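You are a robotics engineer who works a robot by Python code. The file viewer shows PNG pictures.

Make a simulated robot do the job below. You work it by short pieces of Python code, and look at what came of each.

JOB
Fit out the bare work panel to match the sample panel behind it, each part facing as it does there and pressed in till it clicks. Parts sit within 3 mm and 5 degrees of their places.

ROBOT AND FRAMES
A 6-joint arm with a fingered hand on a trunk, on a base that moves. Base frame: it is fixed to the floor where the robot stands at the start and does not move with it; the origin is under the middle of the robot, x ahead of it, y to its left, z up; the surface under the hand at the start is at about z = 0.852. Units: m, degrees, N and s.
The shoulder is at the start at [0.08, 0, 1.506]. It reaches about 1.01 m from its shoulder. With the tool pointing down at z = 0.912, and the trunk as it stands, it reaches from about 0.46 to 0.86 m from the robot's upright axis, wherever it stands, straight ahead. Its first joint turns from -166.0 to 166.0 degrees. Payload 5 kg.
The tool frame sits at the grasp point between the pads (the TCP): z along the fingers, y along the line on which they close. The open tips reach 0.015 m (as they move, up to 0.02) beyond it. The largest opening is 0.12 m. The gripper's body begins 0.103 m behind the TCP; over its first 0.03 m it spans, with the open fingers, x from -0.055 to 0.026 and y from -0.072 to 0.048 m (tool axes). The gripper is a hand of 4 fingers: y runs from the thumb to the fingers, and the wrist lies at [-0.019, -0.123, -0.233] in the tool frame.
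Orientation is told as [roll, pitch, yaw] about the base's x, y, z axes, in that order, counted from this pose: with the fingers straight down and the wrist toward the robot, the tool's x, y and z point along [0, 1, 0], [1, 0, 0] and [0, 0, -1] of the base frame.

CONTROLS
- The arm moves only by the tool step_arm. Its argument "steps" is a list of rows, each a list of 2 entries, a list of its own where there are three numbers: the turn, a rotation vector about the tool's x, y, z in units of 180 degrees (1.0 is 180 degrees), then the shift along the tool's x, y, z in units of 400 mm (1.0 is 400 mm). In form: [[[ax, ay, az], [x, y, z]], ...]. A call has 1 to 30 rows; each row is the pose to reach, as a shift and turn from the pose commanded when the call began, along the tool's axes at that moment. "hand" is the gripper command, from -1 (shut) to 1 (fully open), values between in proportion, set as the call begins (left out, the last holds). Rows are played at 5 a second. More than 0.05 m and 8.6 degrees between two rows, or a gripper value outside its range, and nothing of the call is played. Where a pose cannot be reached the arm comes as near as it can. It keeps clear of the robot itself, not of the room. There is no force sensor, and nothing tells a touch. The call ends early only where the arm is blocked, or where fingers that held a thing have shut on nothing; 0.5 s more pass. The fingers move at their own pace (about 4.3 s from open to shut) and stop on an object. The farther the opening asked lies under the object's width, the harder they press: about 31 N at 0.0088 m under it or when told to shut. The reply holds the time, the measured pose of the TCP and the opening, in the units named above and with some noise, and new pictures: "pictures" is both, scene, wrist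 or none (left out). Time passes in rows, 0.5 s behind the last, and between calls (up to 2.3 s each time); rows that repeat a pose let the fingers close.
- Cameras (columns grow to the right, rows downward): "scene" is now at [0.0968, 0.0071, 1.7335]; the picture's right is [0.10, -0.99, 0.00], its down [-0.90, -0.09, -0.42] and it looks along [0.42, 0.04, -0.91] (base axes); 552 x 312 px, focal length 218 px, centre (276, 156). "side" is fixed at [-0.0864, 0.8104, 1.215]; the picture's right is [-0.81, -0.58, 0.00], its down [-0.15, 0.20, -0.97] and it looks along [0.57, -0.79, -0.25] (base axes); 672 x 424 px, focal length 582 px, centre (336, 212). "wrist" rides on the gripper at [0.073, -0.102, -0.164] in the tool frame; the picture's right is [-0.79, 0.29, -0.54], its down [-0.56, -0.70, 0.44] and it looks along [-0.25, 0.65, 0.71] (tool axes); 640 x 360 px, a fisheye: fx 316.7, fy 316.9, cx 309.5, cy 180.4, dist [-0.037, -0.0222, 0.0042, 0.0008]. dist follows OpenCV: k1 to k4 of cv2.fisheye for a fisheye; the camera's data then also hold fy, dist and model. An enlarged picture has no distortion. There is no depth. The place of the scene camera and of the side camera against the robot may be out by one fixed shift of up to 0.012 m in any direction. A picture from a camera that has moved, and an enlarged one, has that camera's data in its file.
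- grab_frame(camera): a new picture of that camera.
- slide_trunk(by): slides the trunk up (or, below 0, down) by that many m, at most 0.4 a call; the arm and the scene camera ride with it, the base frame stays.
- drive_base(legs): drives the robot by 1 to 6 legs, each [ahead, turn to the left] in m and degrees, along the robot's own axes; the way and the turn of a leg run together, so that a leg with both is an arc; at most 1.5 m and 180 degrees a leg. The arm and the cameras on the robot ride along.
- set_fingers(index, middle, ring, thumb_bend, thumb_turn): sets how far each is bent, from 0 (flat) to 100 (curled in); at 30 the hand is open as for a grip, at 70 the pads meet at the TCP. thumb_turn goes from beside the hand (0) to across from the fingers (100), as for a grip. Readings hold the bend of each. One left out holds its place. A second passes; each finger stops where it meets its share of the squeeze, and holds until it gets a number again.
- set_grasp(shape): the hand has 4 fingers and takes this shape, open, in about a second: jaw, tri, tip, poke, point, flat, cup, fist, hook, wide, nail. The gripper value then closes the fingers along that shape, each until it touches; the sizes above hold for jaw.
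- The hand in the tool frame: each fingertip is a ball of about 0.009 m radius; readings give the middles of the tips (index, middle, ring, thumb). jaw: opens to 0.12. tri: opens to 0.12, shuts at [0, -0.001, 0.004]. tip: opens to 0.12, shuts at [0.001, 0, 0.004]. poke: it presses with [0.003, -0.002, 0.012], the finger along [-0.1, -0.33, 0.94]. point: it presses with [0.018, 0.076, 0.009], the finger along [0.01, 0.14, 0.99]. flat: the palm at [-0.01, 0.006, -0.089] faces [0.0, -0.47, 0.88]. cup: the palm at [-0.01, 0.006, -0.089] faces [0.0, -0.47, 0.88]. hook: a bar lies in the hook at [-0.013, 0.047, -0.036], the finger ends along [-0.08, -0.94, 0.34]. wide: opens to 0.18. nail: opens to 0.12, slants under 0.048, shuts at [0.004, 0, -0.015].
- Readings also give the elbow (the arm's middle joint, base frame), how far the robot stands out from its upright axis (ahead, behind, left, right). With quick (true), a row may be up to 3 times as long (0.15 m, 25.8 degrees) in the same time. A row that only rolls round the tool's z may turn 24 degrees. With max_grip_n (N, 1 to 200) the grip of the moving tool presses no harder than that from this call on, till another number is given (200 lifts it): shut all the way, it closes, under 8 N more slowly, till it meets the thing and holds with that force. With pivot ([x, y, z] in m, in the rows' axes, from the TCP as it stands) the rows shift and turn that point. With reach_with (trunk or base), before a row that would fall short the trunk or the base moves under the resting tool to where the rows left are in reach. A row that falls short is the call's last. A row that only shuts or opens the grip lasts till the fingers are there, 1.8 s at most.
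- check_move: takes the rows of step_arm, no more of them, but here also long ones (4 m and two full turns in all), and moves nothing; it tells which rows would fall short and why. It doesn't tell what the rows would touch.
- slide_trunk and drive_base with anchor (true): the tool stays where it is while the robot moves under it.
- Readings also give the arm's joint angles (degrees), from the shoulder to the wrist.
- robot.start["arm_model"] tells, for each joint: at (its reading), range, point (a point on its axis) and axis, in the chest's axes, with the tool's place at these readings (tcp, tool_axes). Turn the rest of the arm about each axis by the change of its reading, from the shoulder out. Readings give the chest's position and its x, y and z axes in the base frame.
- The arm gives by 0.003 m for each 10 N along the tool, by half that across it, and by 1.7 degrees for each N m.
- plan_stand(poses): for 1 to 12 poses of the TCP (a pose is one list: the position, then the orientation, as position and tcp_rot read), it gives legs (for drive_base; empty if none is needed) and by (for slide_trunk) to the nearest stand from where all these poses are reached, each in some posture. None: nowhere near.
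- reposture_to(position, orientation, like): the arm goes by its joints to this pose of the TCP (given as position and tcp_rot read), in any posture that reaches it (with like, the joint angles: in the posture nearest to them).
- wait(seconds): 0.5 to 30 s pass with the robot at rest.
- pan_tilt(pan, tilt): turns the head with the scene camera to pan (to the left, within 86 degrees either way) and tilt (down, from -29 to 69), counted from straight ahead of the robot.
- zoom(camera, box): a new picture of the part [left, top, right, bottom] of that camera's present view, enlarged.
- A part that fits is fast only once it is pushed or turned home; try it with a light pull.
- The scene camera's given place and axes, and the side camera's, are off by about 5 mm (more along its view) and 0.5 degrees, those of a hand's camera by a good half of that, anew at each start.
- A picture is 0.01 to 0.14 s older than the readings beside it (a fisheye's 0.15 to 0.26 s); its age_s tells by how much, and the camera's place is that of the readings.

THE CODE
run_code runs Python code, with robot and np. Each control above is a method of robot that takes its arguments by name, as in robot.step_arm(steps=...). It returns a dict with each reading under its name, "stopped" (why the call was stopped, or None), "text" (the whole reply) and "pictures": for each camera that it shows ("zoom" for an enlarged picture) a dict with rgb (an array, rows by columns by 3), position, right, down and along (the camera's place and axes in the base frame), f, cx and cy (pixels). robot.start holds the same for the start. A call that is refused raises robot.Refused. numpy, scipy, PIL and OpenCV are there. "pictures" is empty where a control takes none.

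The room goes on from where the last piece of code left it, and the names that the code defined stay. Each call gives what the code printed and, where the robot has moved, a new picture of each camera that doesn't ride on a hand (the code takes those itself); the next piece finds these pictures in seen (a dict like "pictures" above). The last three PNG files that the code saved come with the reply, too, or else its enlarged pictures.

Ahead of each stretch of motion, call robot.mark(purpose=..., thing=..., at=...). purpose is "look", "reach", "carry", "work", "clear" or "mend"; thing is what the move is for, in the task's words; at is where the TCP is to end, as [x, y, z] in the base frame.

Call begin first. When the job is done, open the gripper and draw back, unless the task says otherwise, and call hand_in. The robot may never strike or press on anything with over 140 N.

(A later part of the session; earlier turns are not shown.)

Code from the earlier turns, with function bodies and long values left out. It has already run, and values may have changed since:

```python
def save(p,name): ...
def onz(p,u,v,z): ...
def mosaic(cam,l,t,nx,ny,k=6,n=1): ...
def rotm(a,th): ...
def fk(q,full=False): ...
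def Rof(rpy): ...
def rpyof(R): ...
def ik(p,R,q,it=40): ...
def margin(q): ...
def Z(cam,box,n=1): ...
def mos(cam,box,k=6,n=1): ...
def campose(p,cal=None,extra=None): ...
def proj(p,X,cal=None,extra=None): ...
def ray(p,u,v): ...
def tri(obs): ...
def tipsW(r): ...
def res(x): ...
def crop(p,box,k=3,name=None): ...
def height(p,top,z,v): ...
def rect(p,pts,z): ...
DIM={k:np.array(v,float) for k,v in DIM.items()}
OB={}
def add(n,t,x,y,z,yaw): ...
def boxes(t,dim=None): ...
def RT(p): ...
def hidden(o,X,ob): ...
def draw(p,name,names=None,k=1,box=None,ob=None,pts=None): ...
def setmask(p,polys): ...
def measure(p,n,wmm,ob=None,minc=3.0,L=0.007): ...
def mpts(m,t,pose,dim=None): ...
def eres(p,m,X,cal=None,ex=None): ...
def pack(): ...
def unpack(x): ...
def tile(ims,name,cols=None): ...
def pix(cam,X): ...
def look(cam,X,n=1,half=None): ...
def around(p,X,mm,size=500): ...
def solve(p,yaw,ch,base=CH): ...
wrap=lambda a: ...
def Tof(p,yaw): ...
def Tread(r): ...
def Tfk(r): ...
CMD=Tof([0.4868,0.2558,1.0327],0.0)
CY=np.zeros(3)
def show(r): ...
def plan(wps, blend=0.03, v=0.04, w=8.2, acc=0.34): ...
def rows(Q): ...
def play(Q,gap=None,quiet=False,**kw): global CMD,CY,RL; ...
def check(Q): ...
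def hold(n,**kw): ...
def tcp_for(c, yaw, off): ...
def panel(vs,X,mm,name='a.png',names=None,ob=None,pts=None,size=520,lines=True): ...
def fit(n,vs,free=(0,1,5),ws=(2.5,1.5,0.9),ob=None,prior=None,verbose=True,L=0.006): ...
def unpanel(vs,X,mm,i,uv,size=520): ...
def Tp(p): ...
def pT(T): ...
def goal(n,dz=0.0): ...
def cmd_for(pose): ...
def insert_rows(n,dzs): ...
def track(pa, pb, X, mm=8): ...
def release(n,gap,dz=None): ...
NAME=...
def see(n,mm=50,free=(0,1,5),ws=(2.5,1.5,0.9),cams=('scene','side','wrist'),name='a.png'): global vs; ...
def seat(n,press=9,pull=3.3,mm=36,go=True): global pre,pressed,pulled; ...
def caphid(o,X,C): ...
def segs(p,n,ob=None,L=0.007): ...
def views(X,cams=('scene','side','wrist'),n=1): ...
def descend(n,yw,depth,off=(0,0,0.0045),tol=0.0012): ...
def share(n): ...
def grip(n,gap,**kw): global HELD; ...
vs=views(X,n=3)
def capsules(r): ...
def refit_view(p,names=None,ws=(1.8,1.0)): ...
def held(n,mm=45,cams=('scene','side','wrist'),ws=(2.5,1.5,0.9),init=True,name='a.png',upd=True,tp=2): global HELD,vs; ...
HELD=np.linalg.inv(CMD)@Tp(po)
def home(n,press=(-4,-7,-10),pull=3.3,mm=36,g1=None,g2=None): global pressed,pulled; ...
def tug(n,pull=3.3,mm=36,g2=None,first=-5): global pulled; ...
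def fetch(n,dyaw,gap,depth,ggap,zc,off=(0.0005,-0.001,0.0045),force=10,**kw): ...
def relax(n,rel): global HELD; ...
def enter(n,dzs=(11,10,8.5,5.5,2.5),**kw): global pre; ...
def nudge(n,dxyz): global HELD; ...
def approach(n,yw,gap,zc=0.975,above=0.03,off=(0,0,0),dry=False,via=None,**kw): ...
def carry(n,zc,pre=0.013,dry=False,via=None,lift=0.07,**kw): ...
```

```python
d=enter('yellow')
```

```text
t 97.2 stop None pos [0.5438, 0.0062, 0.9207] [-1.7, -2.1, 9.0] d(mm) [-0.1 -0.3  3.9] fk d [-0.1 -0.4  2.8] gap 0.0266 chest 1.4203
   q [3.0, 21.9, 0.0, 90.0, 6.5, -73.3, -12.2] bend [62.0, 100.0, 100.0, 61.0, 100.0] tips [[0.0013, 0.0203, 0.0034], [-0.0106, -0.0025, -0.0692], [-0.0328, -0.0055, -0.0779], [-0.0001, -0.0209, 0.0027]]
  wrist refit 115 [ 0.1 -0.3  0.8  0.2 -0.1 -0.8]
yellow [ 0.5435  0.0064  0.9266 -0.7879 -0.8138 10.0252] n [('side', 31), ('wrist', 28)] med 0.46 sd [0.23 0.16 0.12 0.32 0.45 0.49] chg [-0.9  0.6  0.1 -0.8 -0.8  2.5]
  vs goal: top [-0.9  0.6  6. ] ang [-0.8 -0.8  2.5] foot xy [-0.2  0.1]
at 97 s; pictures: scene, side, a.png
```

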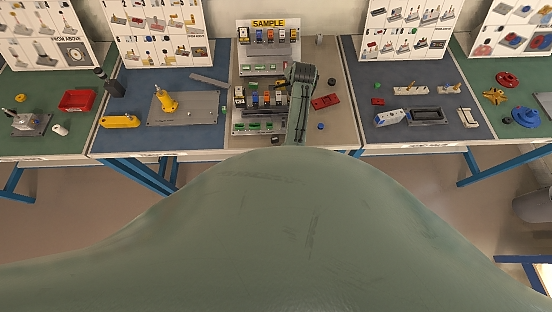

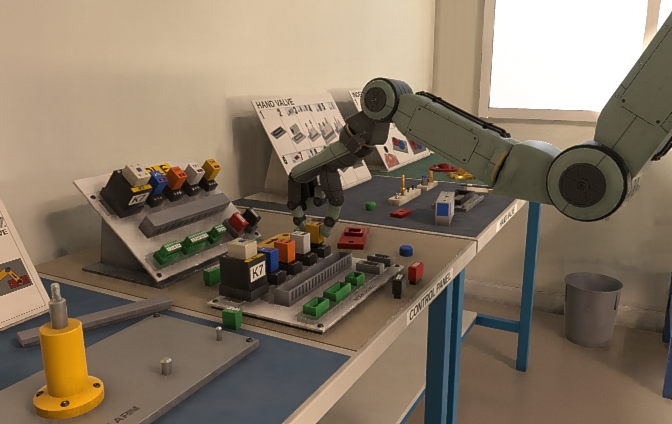

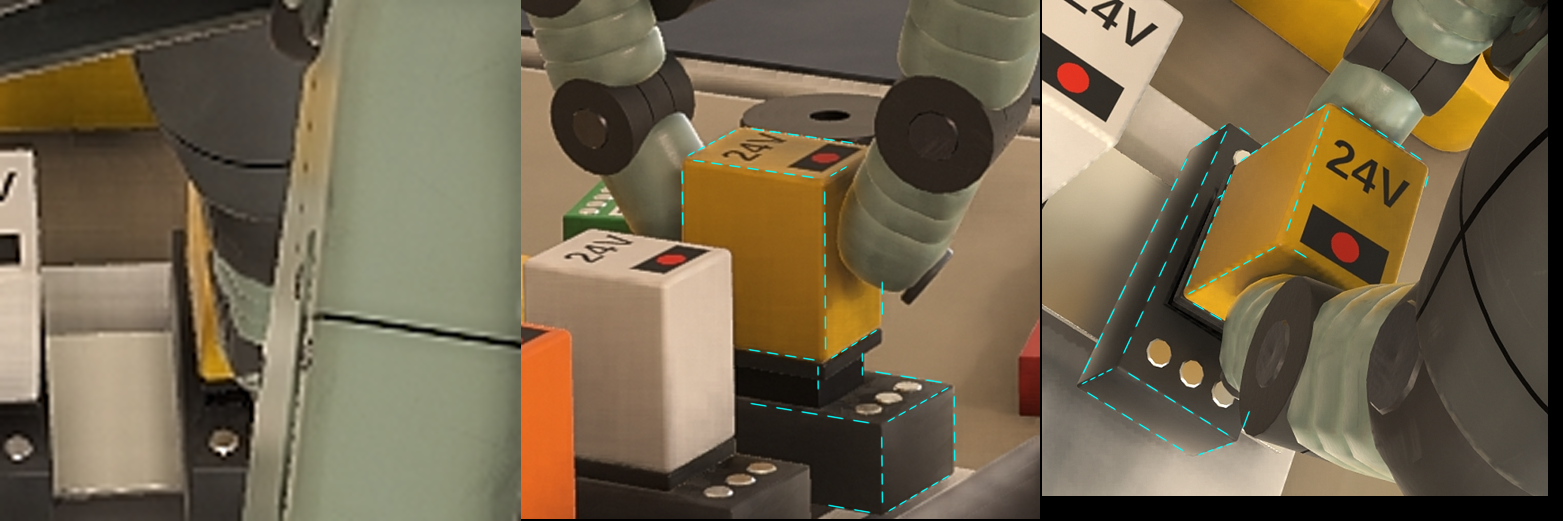

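```python
def nudge(n,dxyz,drpy=(0,0,0)):
    global HELD
    e,ey=cmd_for(goal(n)); HELD=np.linalg.inv(Tof(e+np.array(dxyz)/1000,ey+np.array(drpy)))@Tp(goal(n))
nudge('yellow',[0.6,-0.4,0],[0.5,0.5,-2])
home('yellow',press=(1.5,-1,-4,-7,-9.5,-11.5),pull=2.7,g1=21,g2=10)
```

```text
t 98.5 stop None pos [0.5448, 0.0054, 0.9137] [-1.3, -2.2, 7.0] d(mm) [ 0.3 -0.7 10.9] fk d [-0.3 -1.9 10. ] gap 0.0258 chest 1.4211
   q [2.8, 21.8, 0.0, 88.7, 5.4, -71.9, -10.0] bend [62.0, 100.0, 100.0, 61.0, 100.0] tips [[0.0013, 0.0203, 0.0034], [-0.0112, -0.0015, -0.0694], [-0.0328, -0.0055, -0.0779], [0.0001, -0.02, 0.0017]]
  wrist refit 112 [ 1.4  0.4  0.7  0.3 -0.5  0.8]
yellow [0.5443 0.0059 0.9208 0.049  0.4251 7.4348] n [('side', 28), ('wrist', 28)] med 0.61 sd [0.29 0.21 0.13 0.47 0.56 0.61] chg [-0.2  0.1  0.2  0.   0.4 -0.1]
  vs goal: top [-0.2  0.1  0.2] ang [ 0.   0.4 -0.1] foot xy [-0.5  0.1]
t 99.6 stop None pos [0.5444, 0.0057, 0.9149] [-1.3, -1.5, 7.0] d(mm) [-0.1 -0.4 -2.1] fk d [ 0.1 -0.  -1.8] gap 0.0242 chest 1.4204
   q [2.8, 22.0, 0.0, 89.4, 5.4, -73.2, -9.9] bend [62.0, 100.0, 100.0, 62.0, 100.0] tips [[0.0026, 0.0208, 0.0055], [-0.0112, -0.0015, -0.0694], [-0.0328, -0.0055, -0.0779], [0.0004, -0.0205, 0.0026]]
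  wrist refit 113 [-0.4 -0.7  1.3 -0.2  0.5  0.7]
yellow [ 0.5442  0.0058  0.9208  0.251  -0.2915  8.4805] n [('side', 28), ('wrist', 27)] med 0.58 sd [0.26 0.24 0.12 0.47 0.57 0.51] chg [-0.1 -0.2 -0.   0.2 -0.7  1. ]
  vs goal: top [-0.3 -0.1  0.2] ang [ 0.3 -0.3  1. ] foot xy [-0.1  0.2]
   top back press [-0.3   3.5   0.97] pull [0.   0.   0.99]
   top left press [-0.2   1.9   0.91] pull [0.1  0.   0.99]
   low left press [ 0.   -3.7   0.69] pull [0.   0.   0.99]
   top mid press [-0.1   5.    0.97] pull [0.   0.   0.99]
at 100 s; pictures: scene, side, a.png, b.png
```

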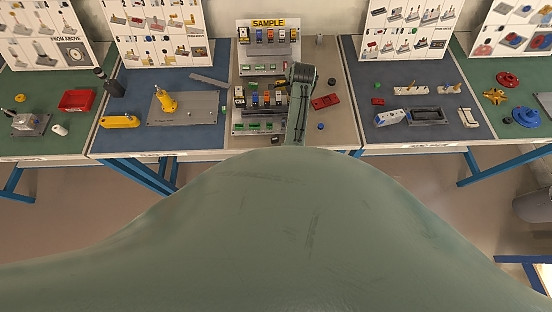

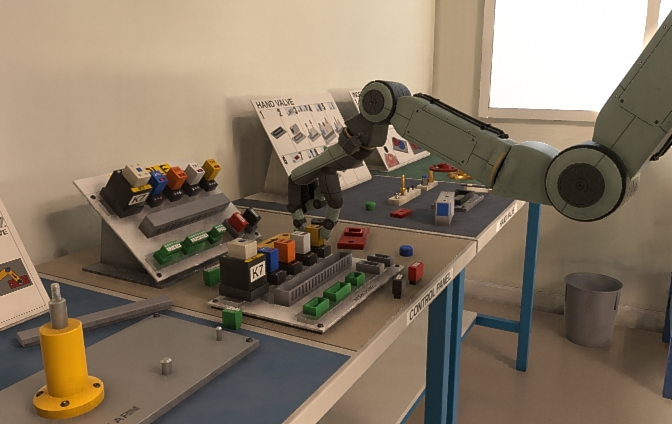

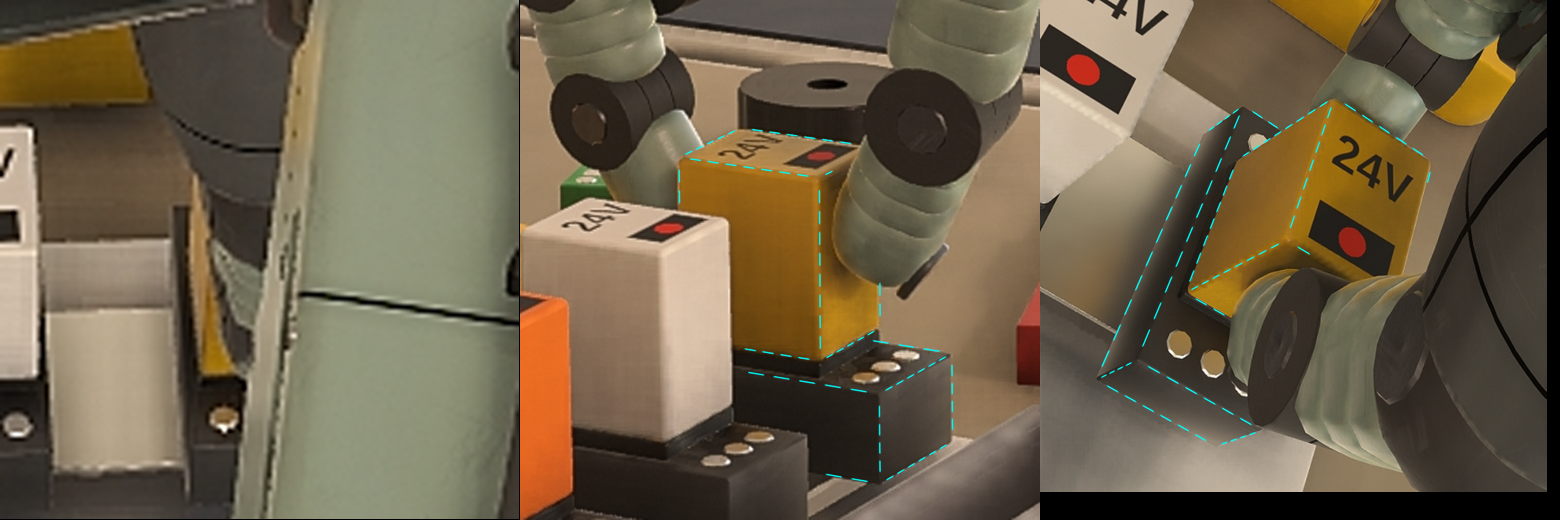

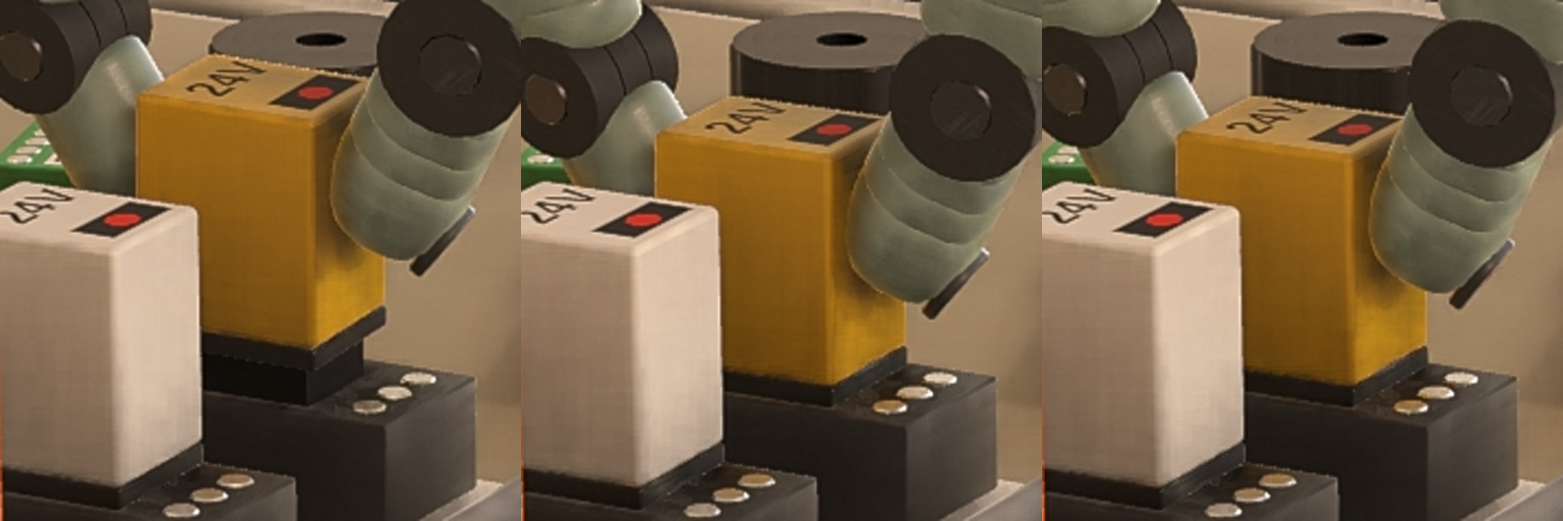

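```python
OB['yellow']['p']=goal('yellow'); DIM['fuse'][3:5]=[27,10.5]
release('yellow',0.044)
fetch('black',0,0.044,0.0075,0.018,0.948,off=(0.0008,-0.0002,0.0045),force=9)
```

```text
check: 13 rows; would fall short: row 12 (row 12: joint 5 at its end (1 is at the shoulder); short by 0.004 m and 2.0 degrees; another posture of the arm reaches the last pose; with reach_with the robot looks for a place from which the rows are in reach)
fingertips at the last pose, as now bent (base frame): [[0.348, 0.022, 0.908], [0.326, 0.053, 0.97], [0.305, 0.05, 0.979], [0.33, 0.082, 0.91]]
at 101 s; pictures: scene, side
```

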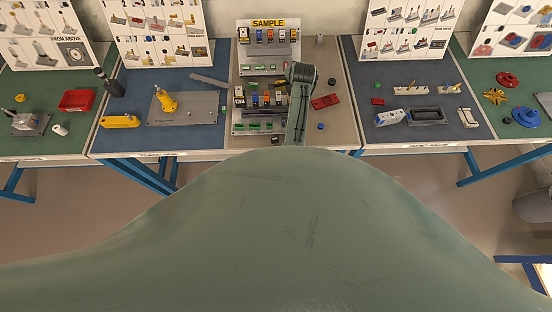

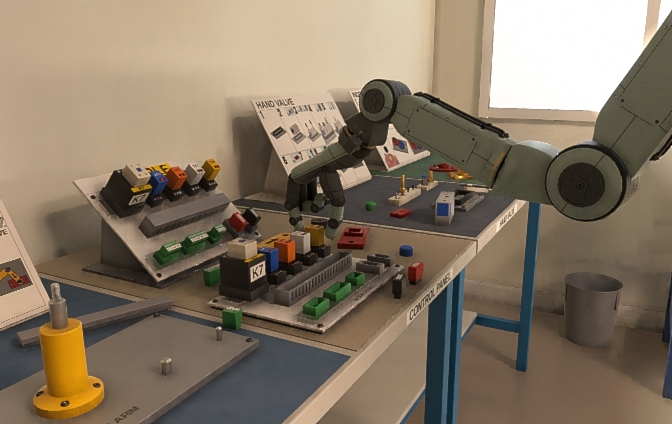

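```python
RL=robot.slide_trunk(by=0.04); CMD[2,3]+=0.04; show(RL)
fetch('black',0,0.044,0.0075,0.018,0.95,off=(0.0008,-0.0002,0.0045),force=9)
```

```text
t 102.2 stop None pos [0.5445, 0.0052, 0.9565] [-1.2, -1.6, 7.0] d(mm) [ 0.  -0.9 -0.5] fk d [-0.3 -0.9  0.5] gap 0.0439 chest 1.461
   q [2.8, 22.0, 0.0, 89.6, 5.4, -73.2, -9.9] bend [55.0, 93.0, 95.0, 55.0, 100.0] tips [[-0.0004, 0.0309, 0.0048], [-0.0117, -0.0052, -0.0553], [-0.0334, -0.0074, -0.066], [-0.0002, -0.0322, 0.0028]]
check: 13 rows; every row is in reach
fingertips at the last pose, as now bent (base frame): [[0.348, 0.022, 0.908], [0.326, 0.053, 0.969], [0.305, 0.05, 0.979], [0.33, 0.083, 0.91]]
t 105.1 stop None pos [0.3388, 0.0516, 0.9137] [-0.2, -0.3, -72.9] d(mm) [-0.9 -1.   1. ] fk d [-1.  -0.8  0.4] gap 0.0439 chest 1.461
   q [-23.1, 6.9, 0.0, 103.8, -39.8, -110.0, 81.6] bend [55.0, 93.0, 95.0, 55.0, 100.0] tips [[-0.0004, 0.0309, 0.0048], [-0.0117, -0.0052, -0.0553], [-0.0334, -0.0074, -0.066], [-0.0002, -0.0322, 0.0028]]
black [  0.3402   0.0533   0.8827   0.       0.     -72.9727] n [('scene', 18), ('side', 39), ('wrist', 11)] med 0.48 sd [0.08 0.14 0.32] chg [-0.1  0.2  0.   0.   0.  -0.1]
  tips in part frame (mm) [[32.1, -2.2, 26.4], [-4.3, -13.4, 86.4], [-31.0, -2.1, 28.1]]
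  inlier share 0.71 59
t 106.2 stop None pos [0.3384, 0.0531, 0.879] [-0.2, -0.1, -72.7] d(mm) [-1.3  0.5 -0.7] fk d [-1.2 -0.5 -0.3] gap 0.0439 chest 1.461
   q [-23.1, 6.0, 0.0, 99.2, -38.6, -105.8, 85.2] bend [55.0, 93.0, 95.0, 55.0, 100.0] tips [[-0.0004, 0.0309, 0.0048], [-0.0117, -0.0052, -0.0553], [-0.0334, -0.0074, -0.066], [-0.0002, -0.0322, 0.0028]]
black [  0.3405   0.0534   0.8827   0.       0.     -74.1627] n [('scene', 6), ('side', 18), ('wrist', 21)] med 0.42 sd [0.1  0.14 0.42] chg [ 0.2  0.3  0.   0.   0.  -1.3]
  tips in part frame (mm) [[30.6, -1.8, -8.4], [-5.3, -13.8, 51.7], [-32.5, -3.2, -6.5]]
  inlier share 0.73 26
t 107.5 stop None pos [0.3385, 0.0532, 0.8791] [-0.2, -0.1, -72.7] d(mm) [-1.2  0.6 -0.6] fk d [-1.3 -0.5 -0.3] gap 0.0265 chest 1.461
   q [-23.1, 6.0, 0.0, 99.2, -38.6, -105.8, 85.2] bend [60.0, 97.0, 98.0, 60.0, 100.0] tips [[0.0016, 0.0215, 0.005], [-0.0109, -0.0043, -0.0619], [-0.0326, -0.008, -0.0713], [-0.0005, -0.0237, 0.0032]]
black [  0.3405   0.0537   0.8827   0.       0.     -72.9044] n [('scene', 1), ('side', 18), ('wrist', 30)] med 0.44 sd [0.12 0.25 0.44] chg [0.  0.3 0.  0.  0.  1.3]
  tips in part frame (mm) [[21.4, -0.4, -8.5], [-4.5, -12.8, 58.4], [-23.8, -2.7, -6.8]]
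at 108 s; pictures: scene, side, a.png
```

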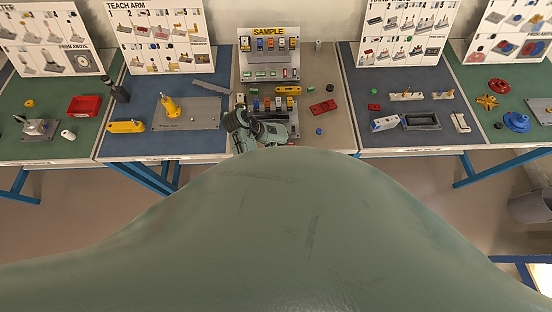

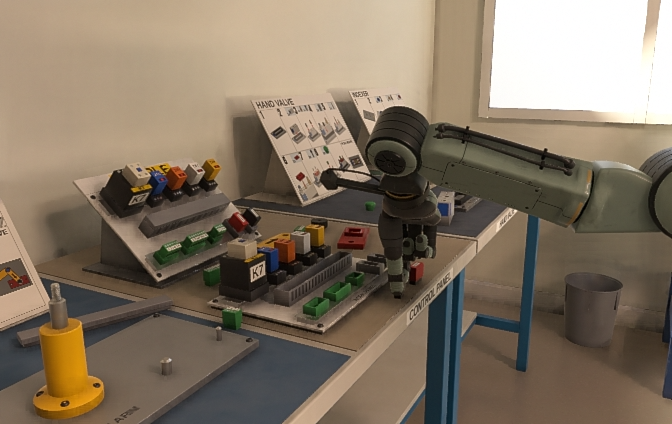

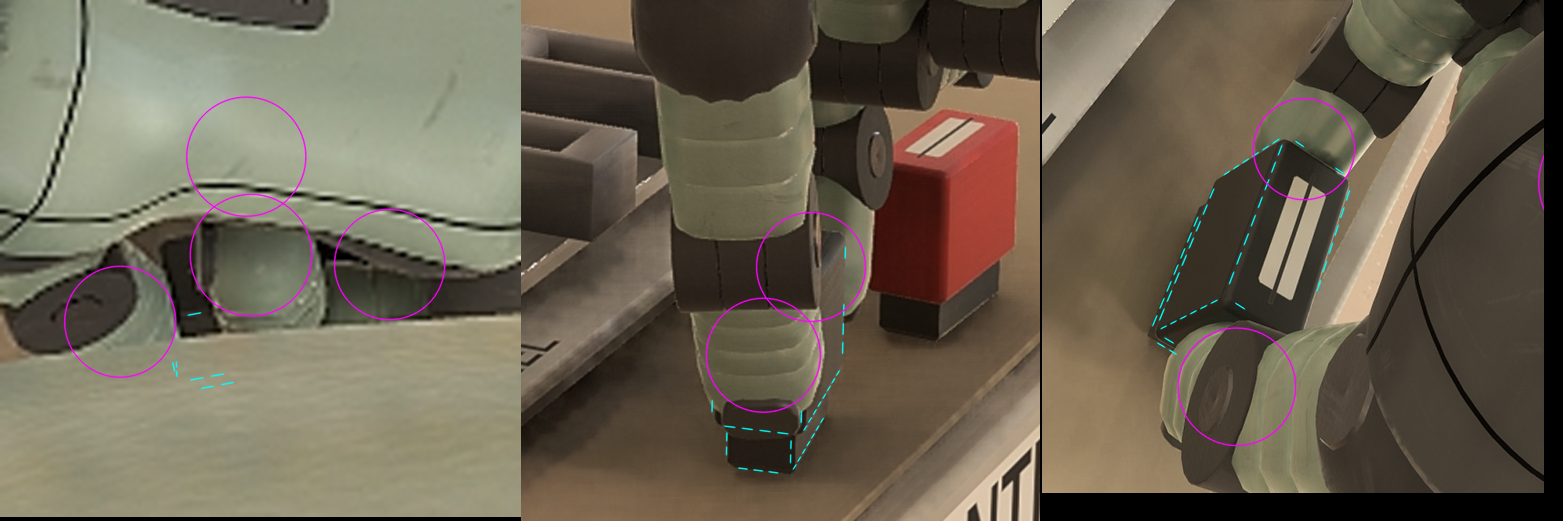

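```python
if carry('black',0.928,pre=0.012): held('black',tp=3,mm=40)
```

```text
check: 14 rows; every row is in reach
fingertips at the last pose, as now bent (base frame): [[0.441, -0.017, 0.91], [0.416, -0.032, 0.977], [0.415, -0.055, 0.986], [0.395, -0.024, 0.912]]
t 110.7 stop None pos [0.4182, -0.0202, 0.9135] [0.0, -0.1, 7.6] d(mm) [-1.5 -0.1 -1.2] fk d [-0.7 -0.7 -0. ] gap 0.0247 chest 1.461
   q [8.0, 5.0, 0.0, 106.5, 9.6, -75.6, -15.0] bend [60.0, 100.0, 100.0, 61.0, 100.0] tips [[0.0016, 0.0215, 0.005], [-0.0122, -0.0029, -0.0691], [-0.0327, -0.0047, -0.0771], [-0.0006, -0.0237, 0.0045]]
  wrist refit 151 [ 0.4  0.8  2.4 -0.1  0.1 -1.9]
black [ 0.4183 -0.0186  0.9174 -0.3934  0.3991  6.3262] n [('scene', 4), ('side', 33), ('wrist', 27)] med 0.62 sd [0.22 0.14 0.11 0.54 0.55 0.62] chg [-0.5  0.4 -0.4 -0.4  0.4 -1.2]
  vs goal: top [-0.5  0.4 11.6] ang [-0.4  0.4 -1.2] foot xy [-0.7  0.2]
at 111 s; pictures: scene, side, a.png
```

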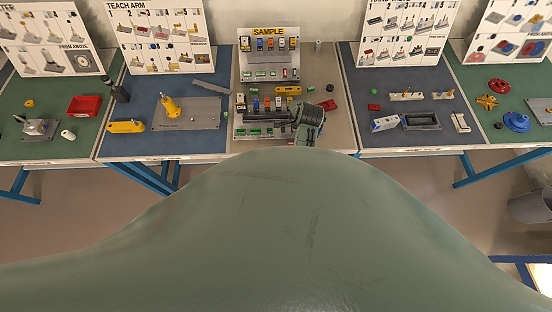

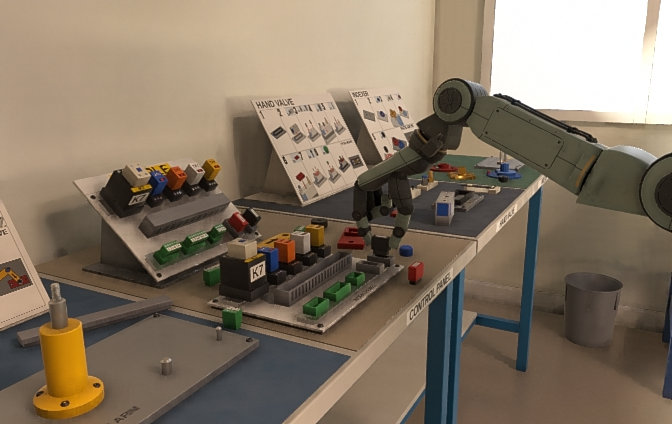

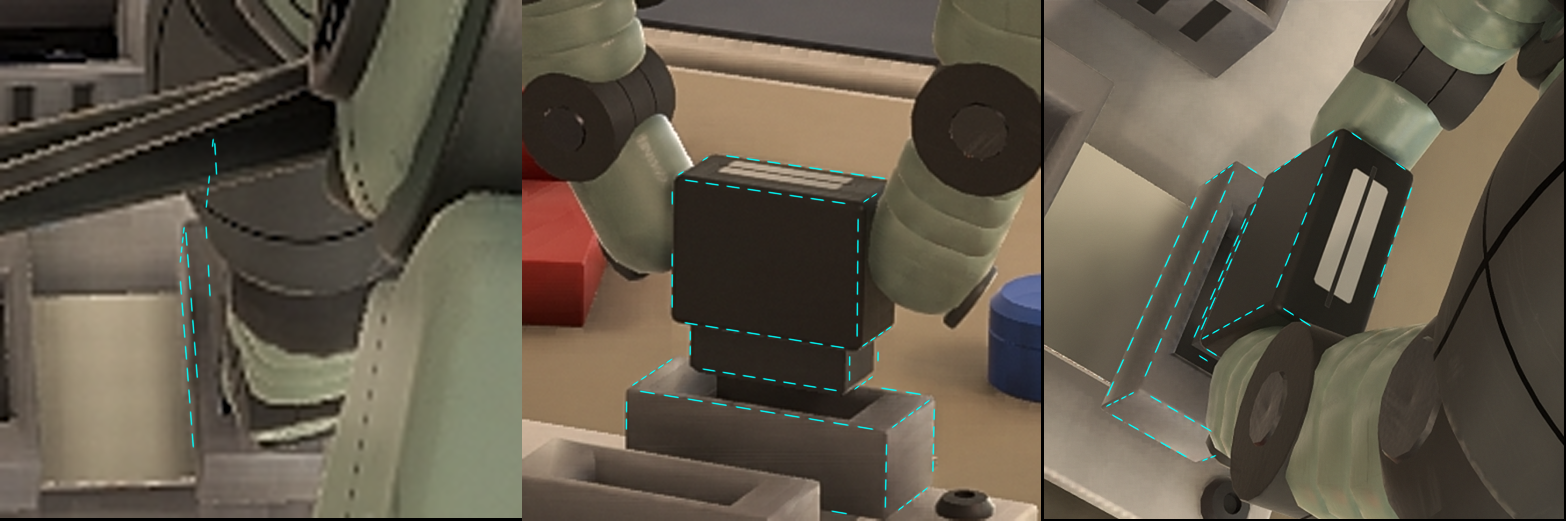

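```python
DIM['fuse'][3:5]=[26,10]
nudge('black',[0,0,0],[0,0,-0.6])
d=enter('black',dzs=(10,8,5,2))
```

```text
t 112.0 stop None pos [0.4193, -0.0201, 0.9094] [0.5, -0.5, 8.0] d(mm) [-0.9  0.3  4.3] fk d [-0.4 -0.8  3.3] gap 0.0252 chest 1.4607
   q [8.4, 4.8, 0.0, 105.5, 10.7, -74.3, -15.8] bend [61.0, 100.0, 100.0, 61.0, 100.0] tips [[0.0016, 0.0215, 0.005], [-0.0122, -0.0029, -0.0691], [-0.0327, -0.0047, -0.0771], [-0.0006, -0.0237, 0.0045]]
  wrist refit 146 [ 1.1 -0.6  0.7  0.8 -0.2  0.6]
black [ 0.4183 -0.019   0.9124  2.4479 -0.5656  7.2304] n [('scene', 8), ('side', 30), ('wrist', 25)] med 0.51 sd [0.16 0.15 0.11 0.48 0.51 0.65] chg [-0.5  0.   0.9  2.4 -0.6 -0.3]
  vs goal: top [-0.5  0.   6.7] ang [ 2.4 -0.6 -0.3] foot xy [-0.3  1.4]
at 112 s; pictures: scene, side, a.png
```

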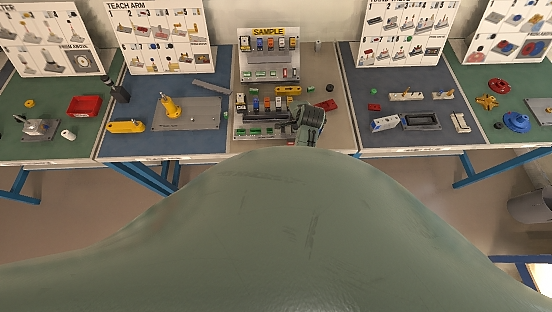

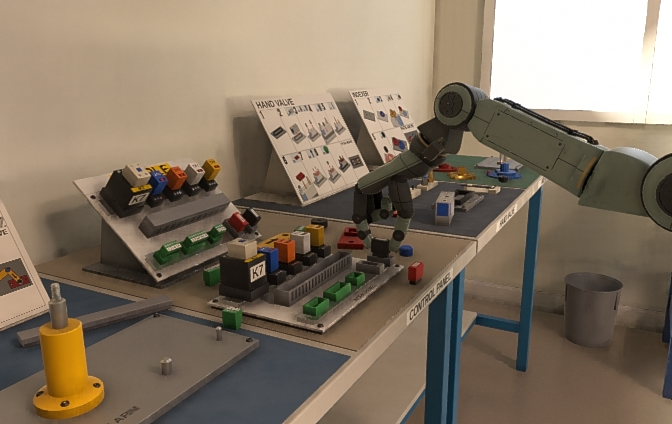

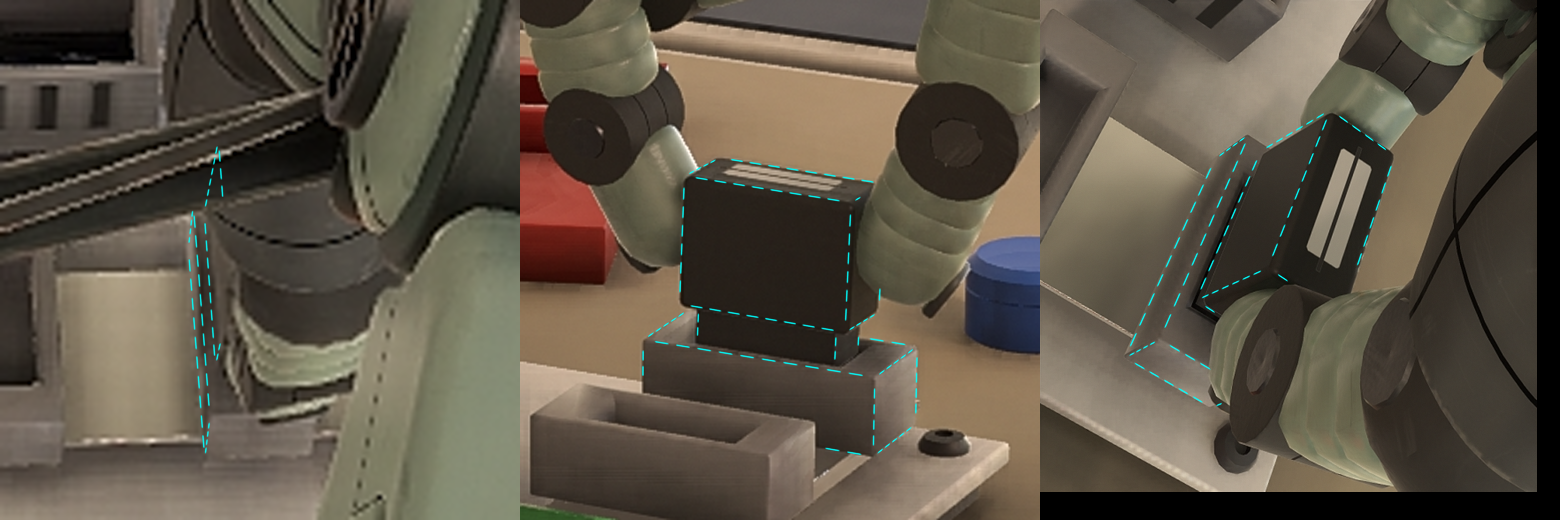

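```python
robot.mark(purpose='work',thing=NAME['black'],at=cmd_for(goal('black'))[0].tolist())
nudge('black',[0.3,0.3,0])
play(insert_rows('black',[1,-1.5,-4,-6]),max_grip_n=17); held('black',upd=False,mm=40); pre=vs
```

```text
t 113.1 stop None pos [0.4203, -0.0201, 0.9014] [0.5, -0.5, 8.0] d(mm) [-0.2  0.   4.3] fk d [-0.3 -1.1  5.1] gap 0.027 chest 1.4609
   q [8.4, 4.7, 0.0, 104.5, 10.7, -73.3, -16.0] bend [62.0, 100.0, 100.0, 61.0, 100.0] tips [[0.0008, 0.0198, 0.0038], [-0.0118, -0.003, -0.069], [-0.0327, -0.0047, -0.0771], [0.0006, -0.024, 0.0034]]
  wrist refit 141 [ 1.4  2.1  1.3  1.6 -0.  -0.3]
black [ 0.4193 -0.0205  0.9032 -1.0386 -1.0207  7.634 ] n [('side', 6), ('wrist', 9)] med 0.34 sd [0.61 0.32 0.46 2.72 1.22 1.58] chg [ 0.5 -1.4 -1.3 -1.  -1.   0.1]
  vs goal: top [ 0.5 -1.4 -2.6] ang [-1.  -1.   0.1] foot xy [ 1.2 -1.9]
at 113 s; pictures: scene, side, a.png
```

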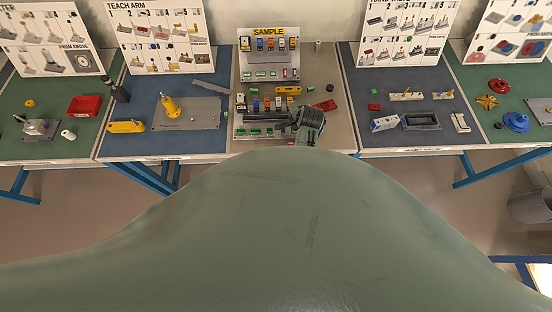

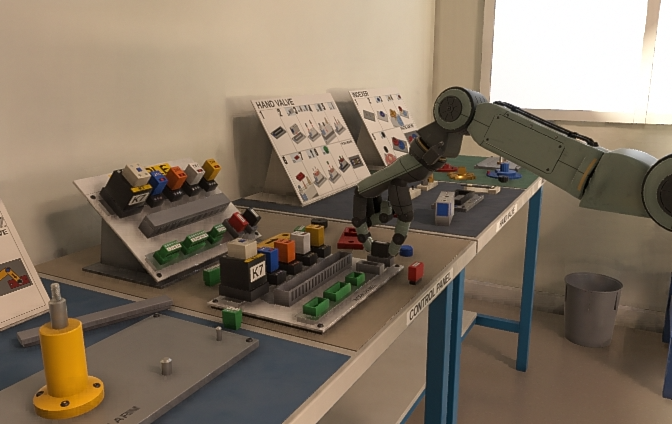

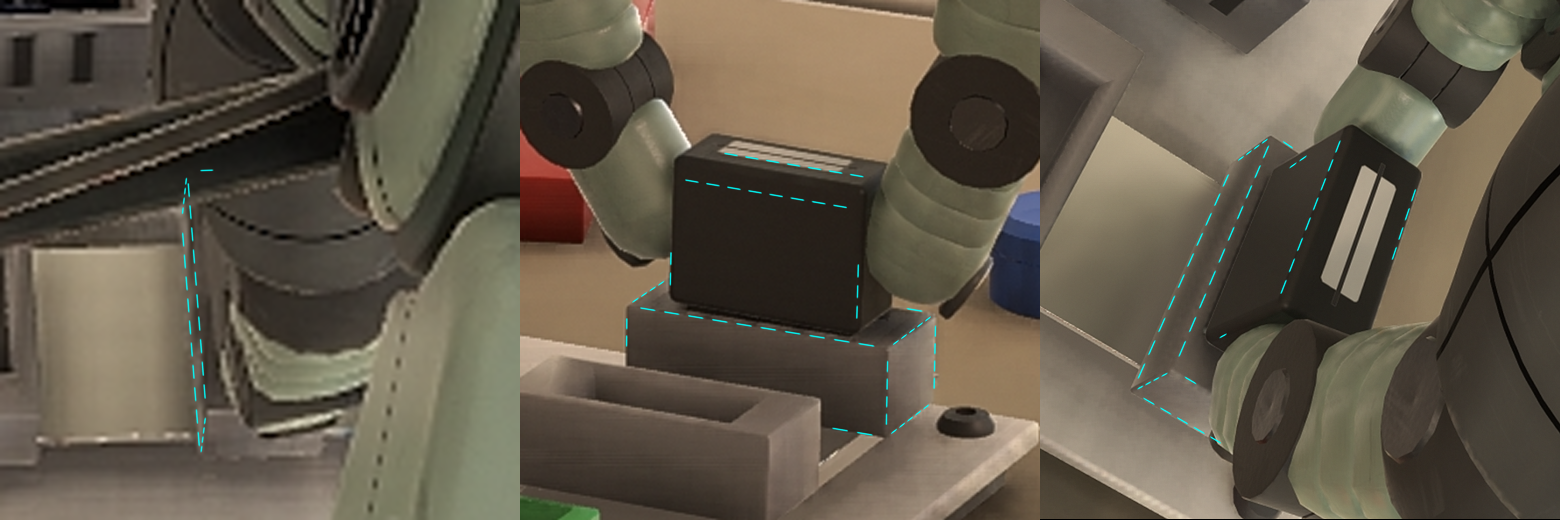

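```python
home('black',press=(-8.5,-10.5),pull=1.8,g2=9,mm=30)
```

```text
t 113.7 stop None pos [0.4209, -0.0201, 0.9016] [0.5, -0.5, 8.0] d(mm) [0.4 0.  9. ] fk d [-1.2 -0.8  8.5] gap 0.0277 chest 1.4609
   q [8.4, 4.8, 0.0, 104.1, 10.7, -73.0, -16.0] bend [62.0, 100.0, 100.0, 60.0, 100.0] tips [[0.0008, 0.0198, 0.0038], [-0.0118, -0.003, -0.069], [-0.0327, -0.0047, -0.0771], [0.0006, -0.024, 0.0034]]
  wrist refit 145 [ 1.6  1.1  3.   0.2 -0.5  0.4]
black [ 0.4185 -0.0186  0.9059 -0.2946  0.2595  7.4899] n [('scene', 7), ('side', 22), ('wrist', 22)] med 0.41 sd [0.17 0.14 0.11 0.54 0.59 0.64] chg [-0.2  0.4  0.2 -0.3  0.3 -0. ]
  vs goal: top [-0.2  0.4  0.2] ang [-0.3  0.3 -0. ] foot xy [-0.4  0.2]
t 114.7 stop None pos [0.4196, -0.02, 0.9032] [0.6, -0.2, 8.0] d(mm) [-0.9  0.1 -1.7] fk d [ 0. -0. -1.] gap 0.026 chest 1.4607
   q [8.4, 4.7, 0.0, 105.0, 10.7, -73.9, -16.0] bend [60.0, 100.0, 100.0, 60.0, 100.0] tips [[0.0007, 0.0217, 0.0048], [-0.0116, -0.0025, -0.0701], [-0.0327, -0.0047, -0.0771], [0.0007, -0.0239, 0.003]]
  wrist refit 144 [ 0.9 -0.9  1.  -0.3 -0.2  0.1]
black [ 0.4188 -0.0185  0.9059 -0.9579  0.3614  6.8734] n [('scene', 3), ('side', 26), ('wrist', 23)] med 0.34 sd [0.21 0.14 0.11 0.53 0.62 0.59] chg [ 0.3  0.1 -0.  -0.7  0.1 -0.6]
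  vs goal: top [0.1 0.5 0.2] ang [-1.   0.4 -0.6] foot xy [-0.1 -0. ]
   top back press [-0.4  0.7  1. ] pull [-0.2   0.1   0.98]
   top left press [-0.4   0.    0.93] pull [-0.3   0.    0.92]
   low left press [0.   0.   0.99] pull [-0.1   0.    0.99]
   top mid press [-2.    0.    0.99] pull [-0.4  0.   1. ]
at 115 s; pictures: scene, side, a.png, b.png
```

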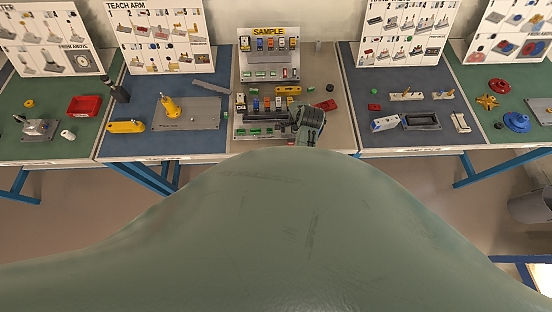

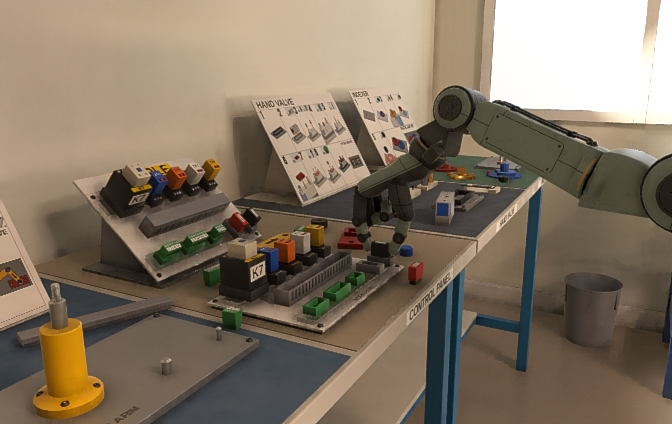

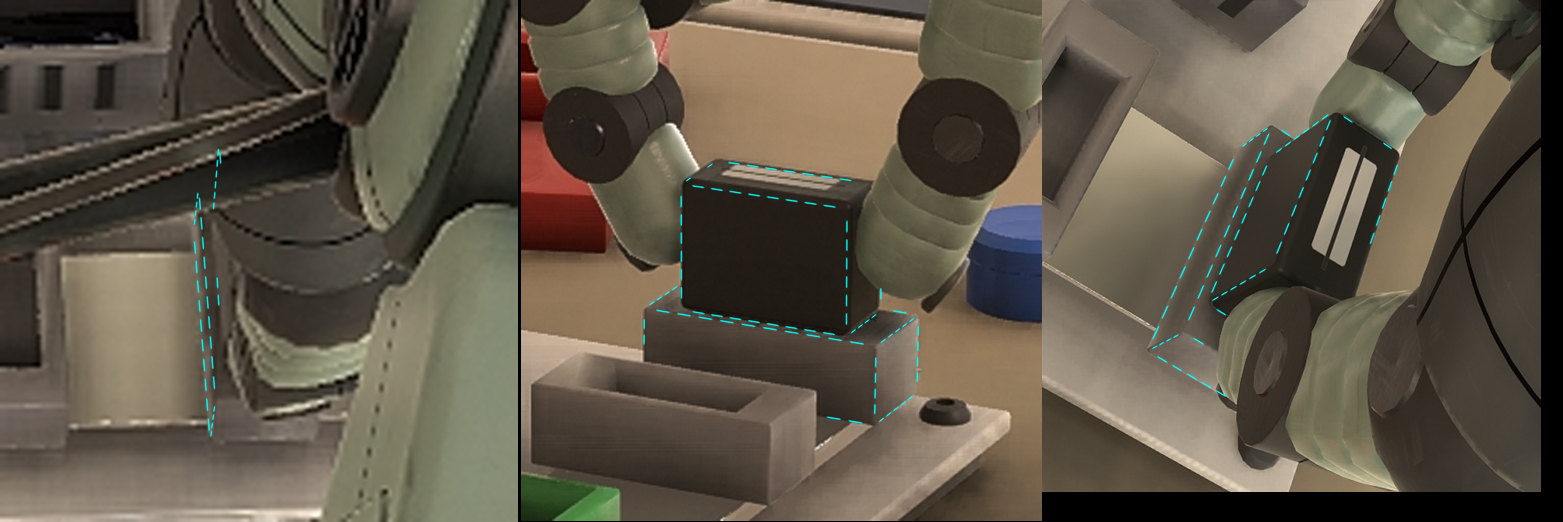

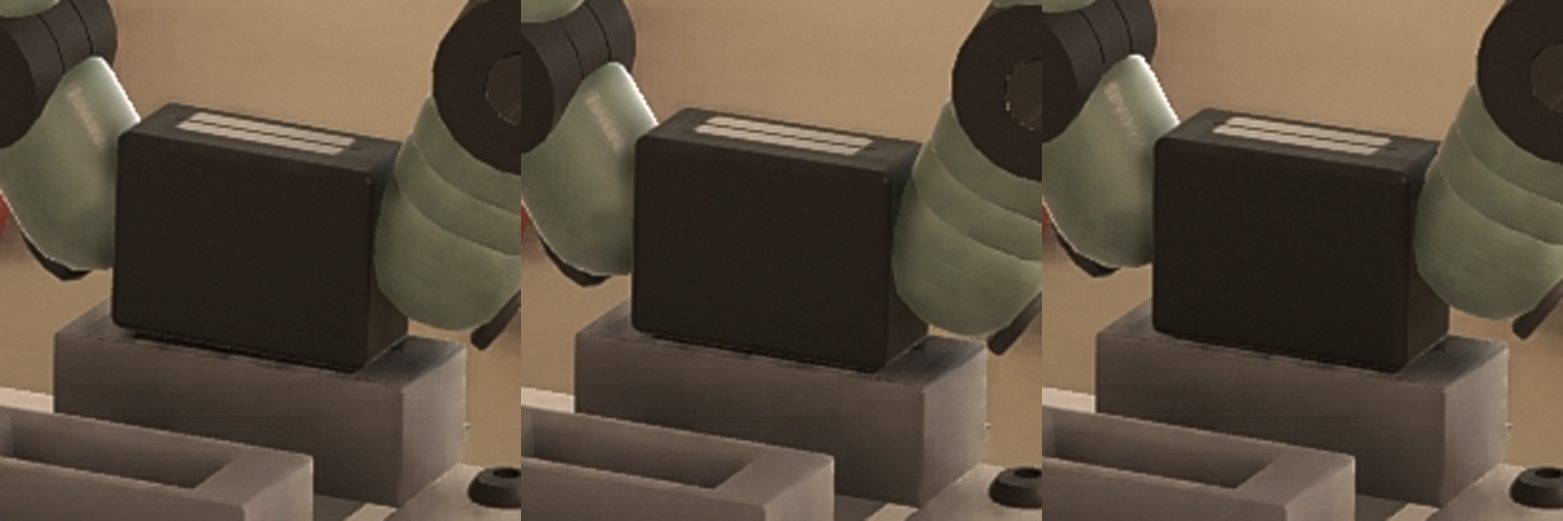

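```python
OB['black']['p']=goal('black')
release('black',0.045)
fetch('red',0,0.045,0.0075,0.018,0.935,off=(-0.0003,-0.0005,0.0045),force=9)
```

```text
check: 14 rows; every row is in reach
fingertips at the last pose, as now bent (base frame): [[0.349, -0.047, 0.908], [0.335, -0.012, 0.97], [0.313, -0.01, 0.979], [0.343, 0.018, 0.91]]
t 119.5 stop None pos [0.3471, -0.0152, 0.9125] [0.1, 0.0, -84.4] d(mm) [ 0.1 -1.1 -0.2] fk d [-0.7 -0.4  0.4] gap 0.0446 chest 1.4611
   q [-14.3, 8.2, 0.0, 102.2, -39.7, -111.2, 84.1] bend [54.0, 93.0, 95.0, 54.0, 100.0] tips [[0.0001, 0.0325, 0.0047], [-0.0111, -0.0039, -0.056], [-0.0326, -0.009, -0.0664], [-0.0001, -0.0333, 0.0027]]
red [  0.3466  -0.0134   0.8827   0.       0.     -84.1215] n [('scene', 18), ('side', 39), ('wrist', 11)] med 0.59 sd [0.09 0.17 0.37] chg [-0.   0.3  0.   0.   0.   0.4]
  tips in part frame (mm) [[34.4, 0.2, 25.1], [-2.1, -10.9, 85.8], [-31.4, 0.3, 27.1]]
  inlier share 0.62 60
t 120.6 stop None pos [0.3456, -0.015, 0.8799] [0.0, 0.1, -84.2] d(mm) [-1.4 -0.9  0.2] fk d [-1.2  0.   0. ] gap 0.0446 chest 1.4611
   q [-14.3, 7.3, 0.0, 97.7, -38.4, -107.1, 87.5] bend [54.0, 93.0, 95.0, 54.0, 100.0] tips [[0.0001, 0.0325, 0.0047], [-0.0111, -0.0039, -0.056], [-0.0326, -0.009, -0.0664], [-0.0001, -0.0333, 0.0027]]
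red [  0.3467  -0.0134   0.8827   0.       0.     -83.9628] n [('scene', 7), ('side', 29), ('wrist', 8)] med 0.31 sd [0.1  0.14 0.36] chg [0.  0.2 0.  0.  0.  0.5]
  tips in part frame (mm) [[34.0, -1.3, -7.5], [-2.3, -12.3, 53.3], [-31.8, -1.2, -5.4]]
  inlier share 0.77 35
t 121.9 stop None pos [0.3457, -0.0149, 0.88] [0.1, 0.1, -84.2] d(mm) [-1.3 -0.8  0.3] fk d [-0.8  0.1  0.1] gap 0.0262 chest 1.4611
   q [-14.3, 7.3, 0.0, 97.7, -38.4, -107.0, 87.6] bend [61.0, 97.0, 98.0, 60.0, 100.0] tips [[0.0012, 0.0203, 0.0056], [-0.0107, -0.0031, -0.0625], [-0.0326, -0.009, -0.0713], [-0.0005, -0.024, 0.0027]]
red [  0.3466  -0.0118   0.8827   0.       0.     -84.5236] n [('scene', 1), ('side', 25), ('wrist', 23)] med 0.45 sd [0.11 0.24 0.51] chg [-0.1  1.6  0.   0.   0.  -0.6]
  tips in part frame (mm) [[23.3, 0.1, -8.3], [0.0, -12.0, 59.8], [-21.0, -1.8, -5.3]]
at 122 s; pictures: scene, side, a.png
```

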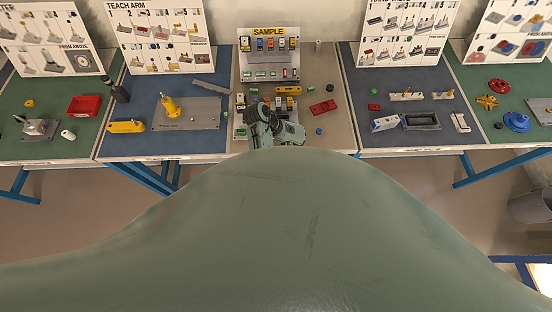

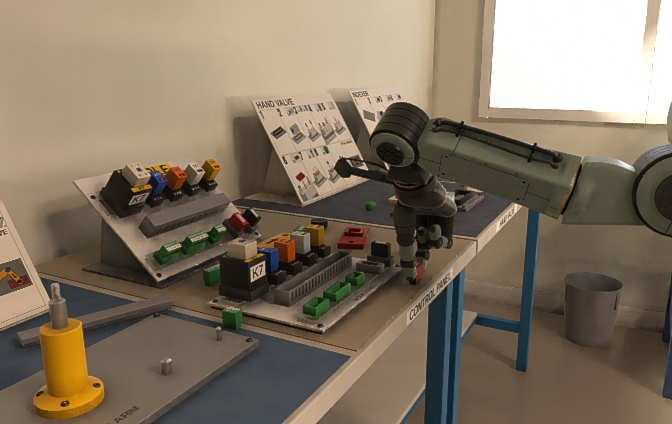

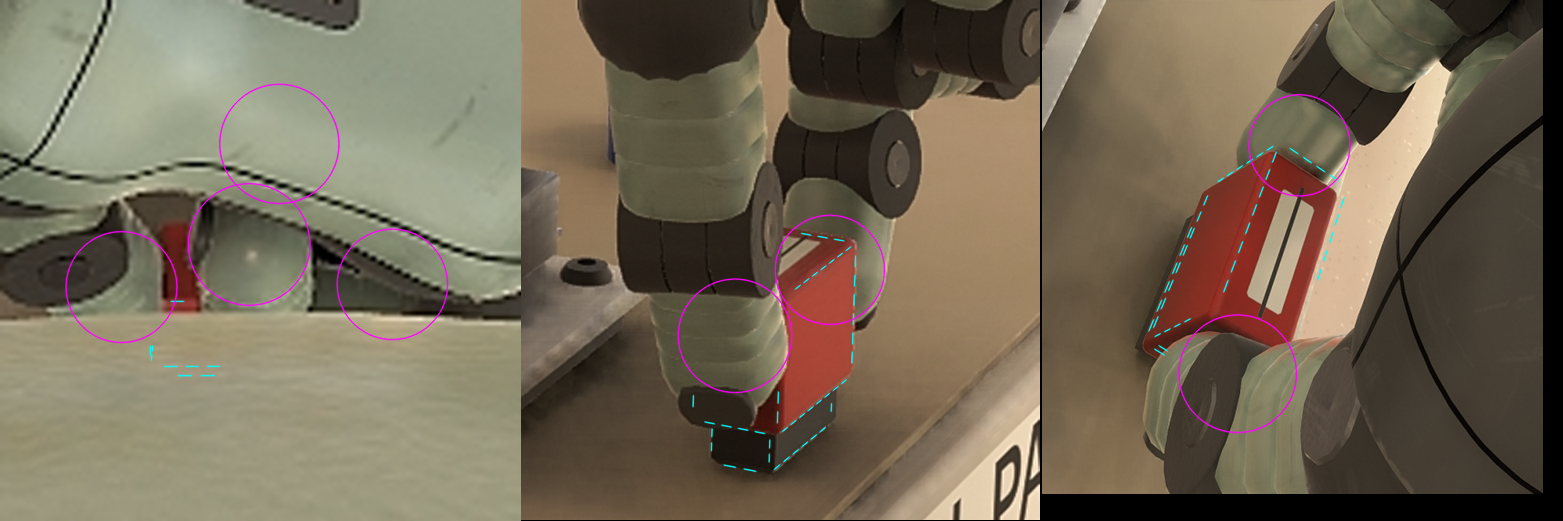

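```python
if carry('red',0.937,pre=0.012): held('red',tp=3,mm=40)
```

```text
check: 16 rows; every row is in reach
fingertips at the last pose, as now bent (base frame): [[0.435, 0.028, 0.91], [0.412, 0.013, 0.977], [0.411, -0.009, 0.986], [0.39, 0.021, 0.912]]
t 125.5 stop None pos [0.4153, 0.0248, 0.9156] [-0.1, 0.1, 7.3] d(mm) [ 0.2 -0.3  0.9] fk d [-0.1  0.2  1.3] gap 0.0276 chest 1.4611
   q [1.3, 4.0, 0.0, 108.0, 5.2, -75.4, -8.4] bend [61.0, 100.0, 100.0, 60.0, 100.0] tips [[0.0012, 0.0203, 0.0056], [-0.0111, -0.0034, -0.0688], [-0.0335, -0.0049, -0.078], [0.0025, -0.025, 0.0026]]
  wrist refit 161 [ 0.8  0.7  1.2  0.3 -0.1 -0.4]
red [ 0.4136  0.0252  0.9179 -1.5446 -0.0051  6.2535] n [('side', 26), ('wrist', 19)] med 0.47 sd [0.33 0.17 0.17 0.41 0.91 0.76] chg [ 0.7  0.6  0.2 -1.5 -0.  -1.2]
  vs goal: top [ 0.7  0.6 12.2] ang [-1.5 -0.  -1.2] foot xy [ 0.8 -0.3]
at 126 s; pictures: scene, side, a.png
```

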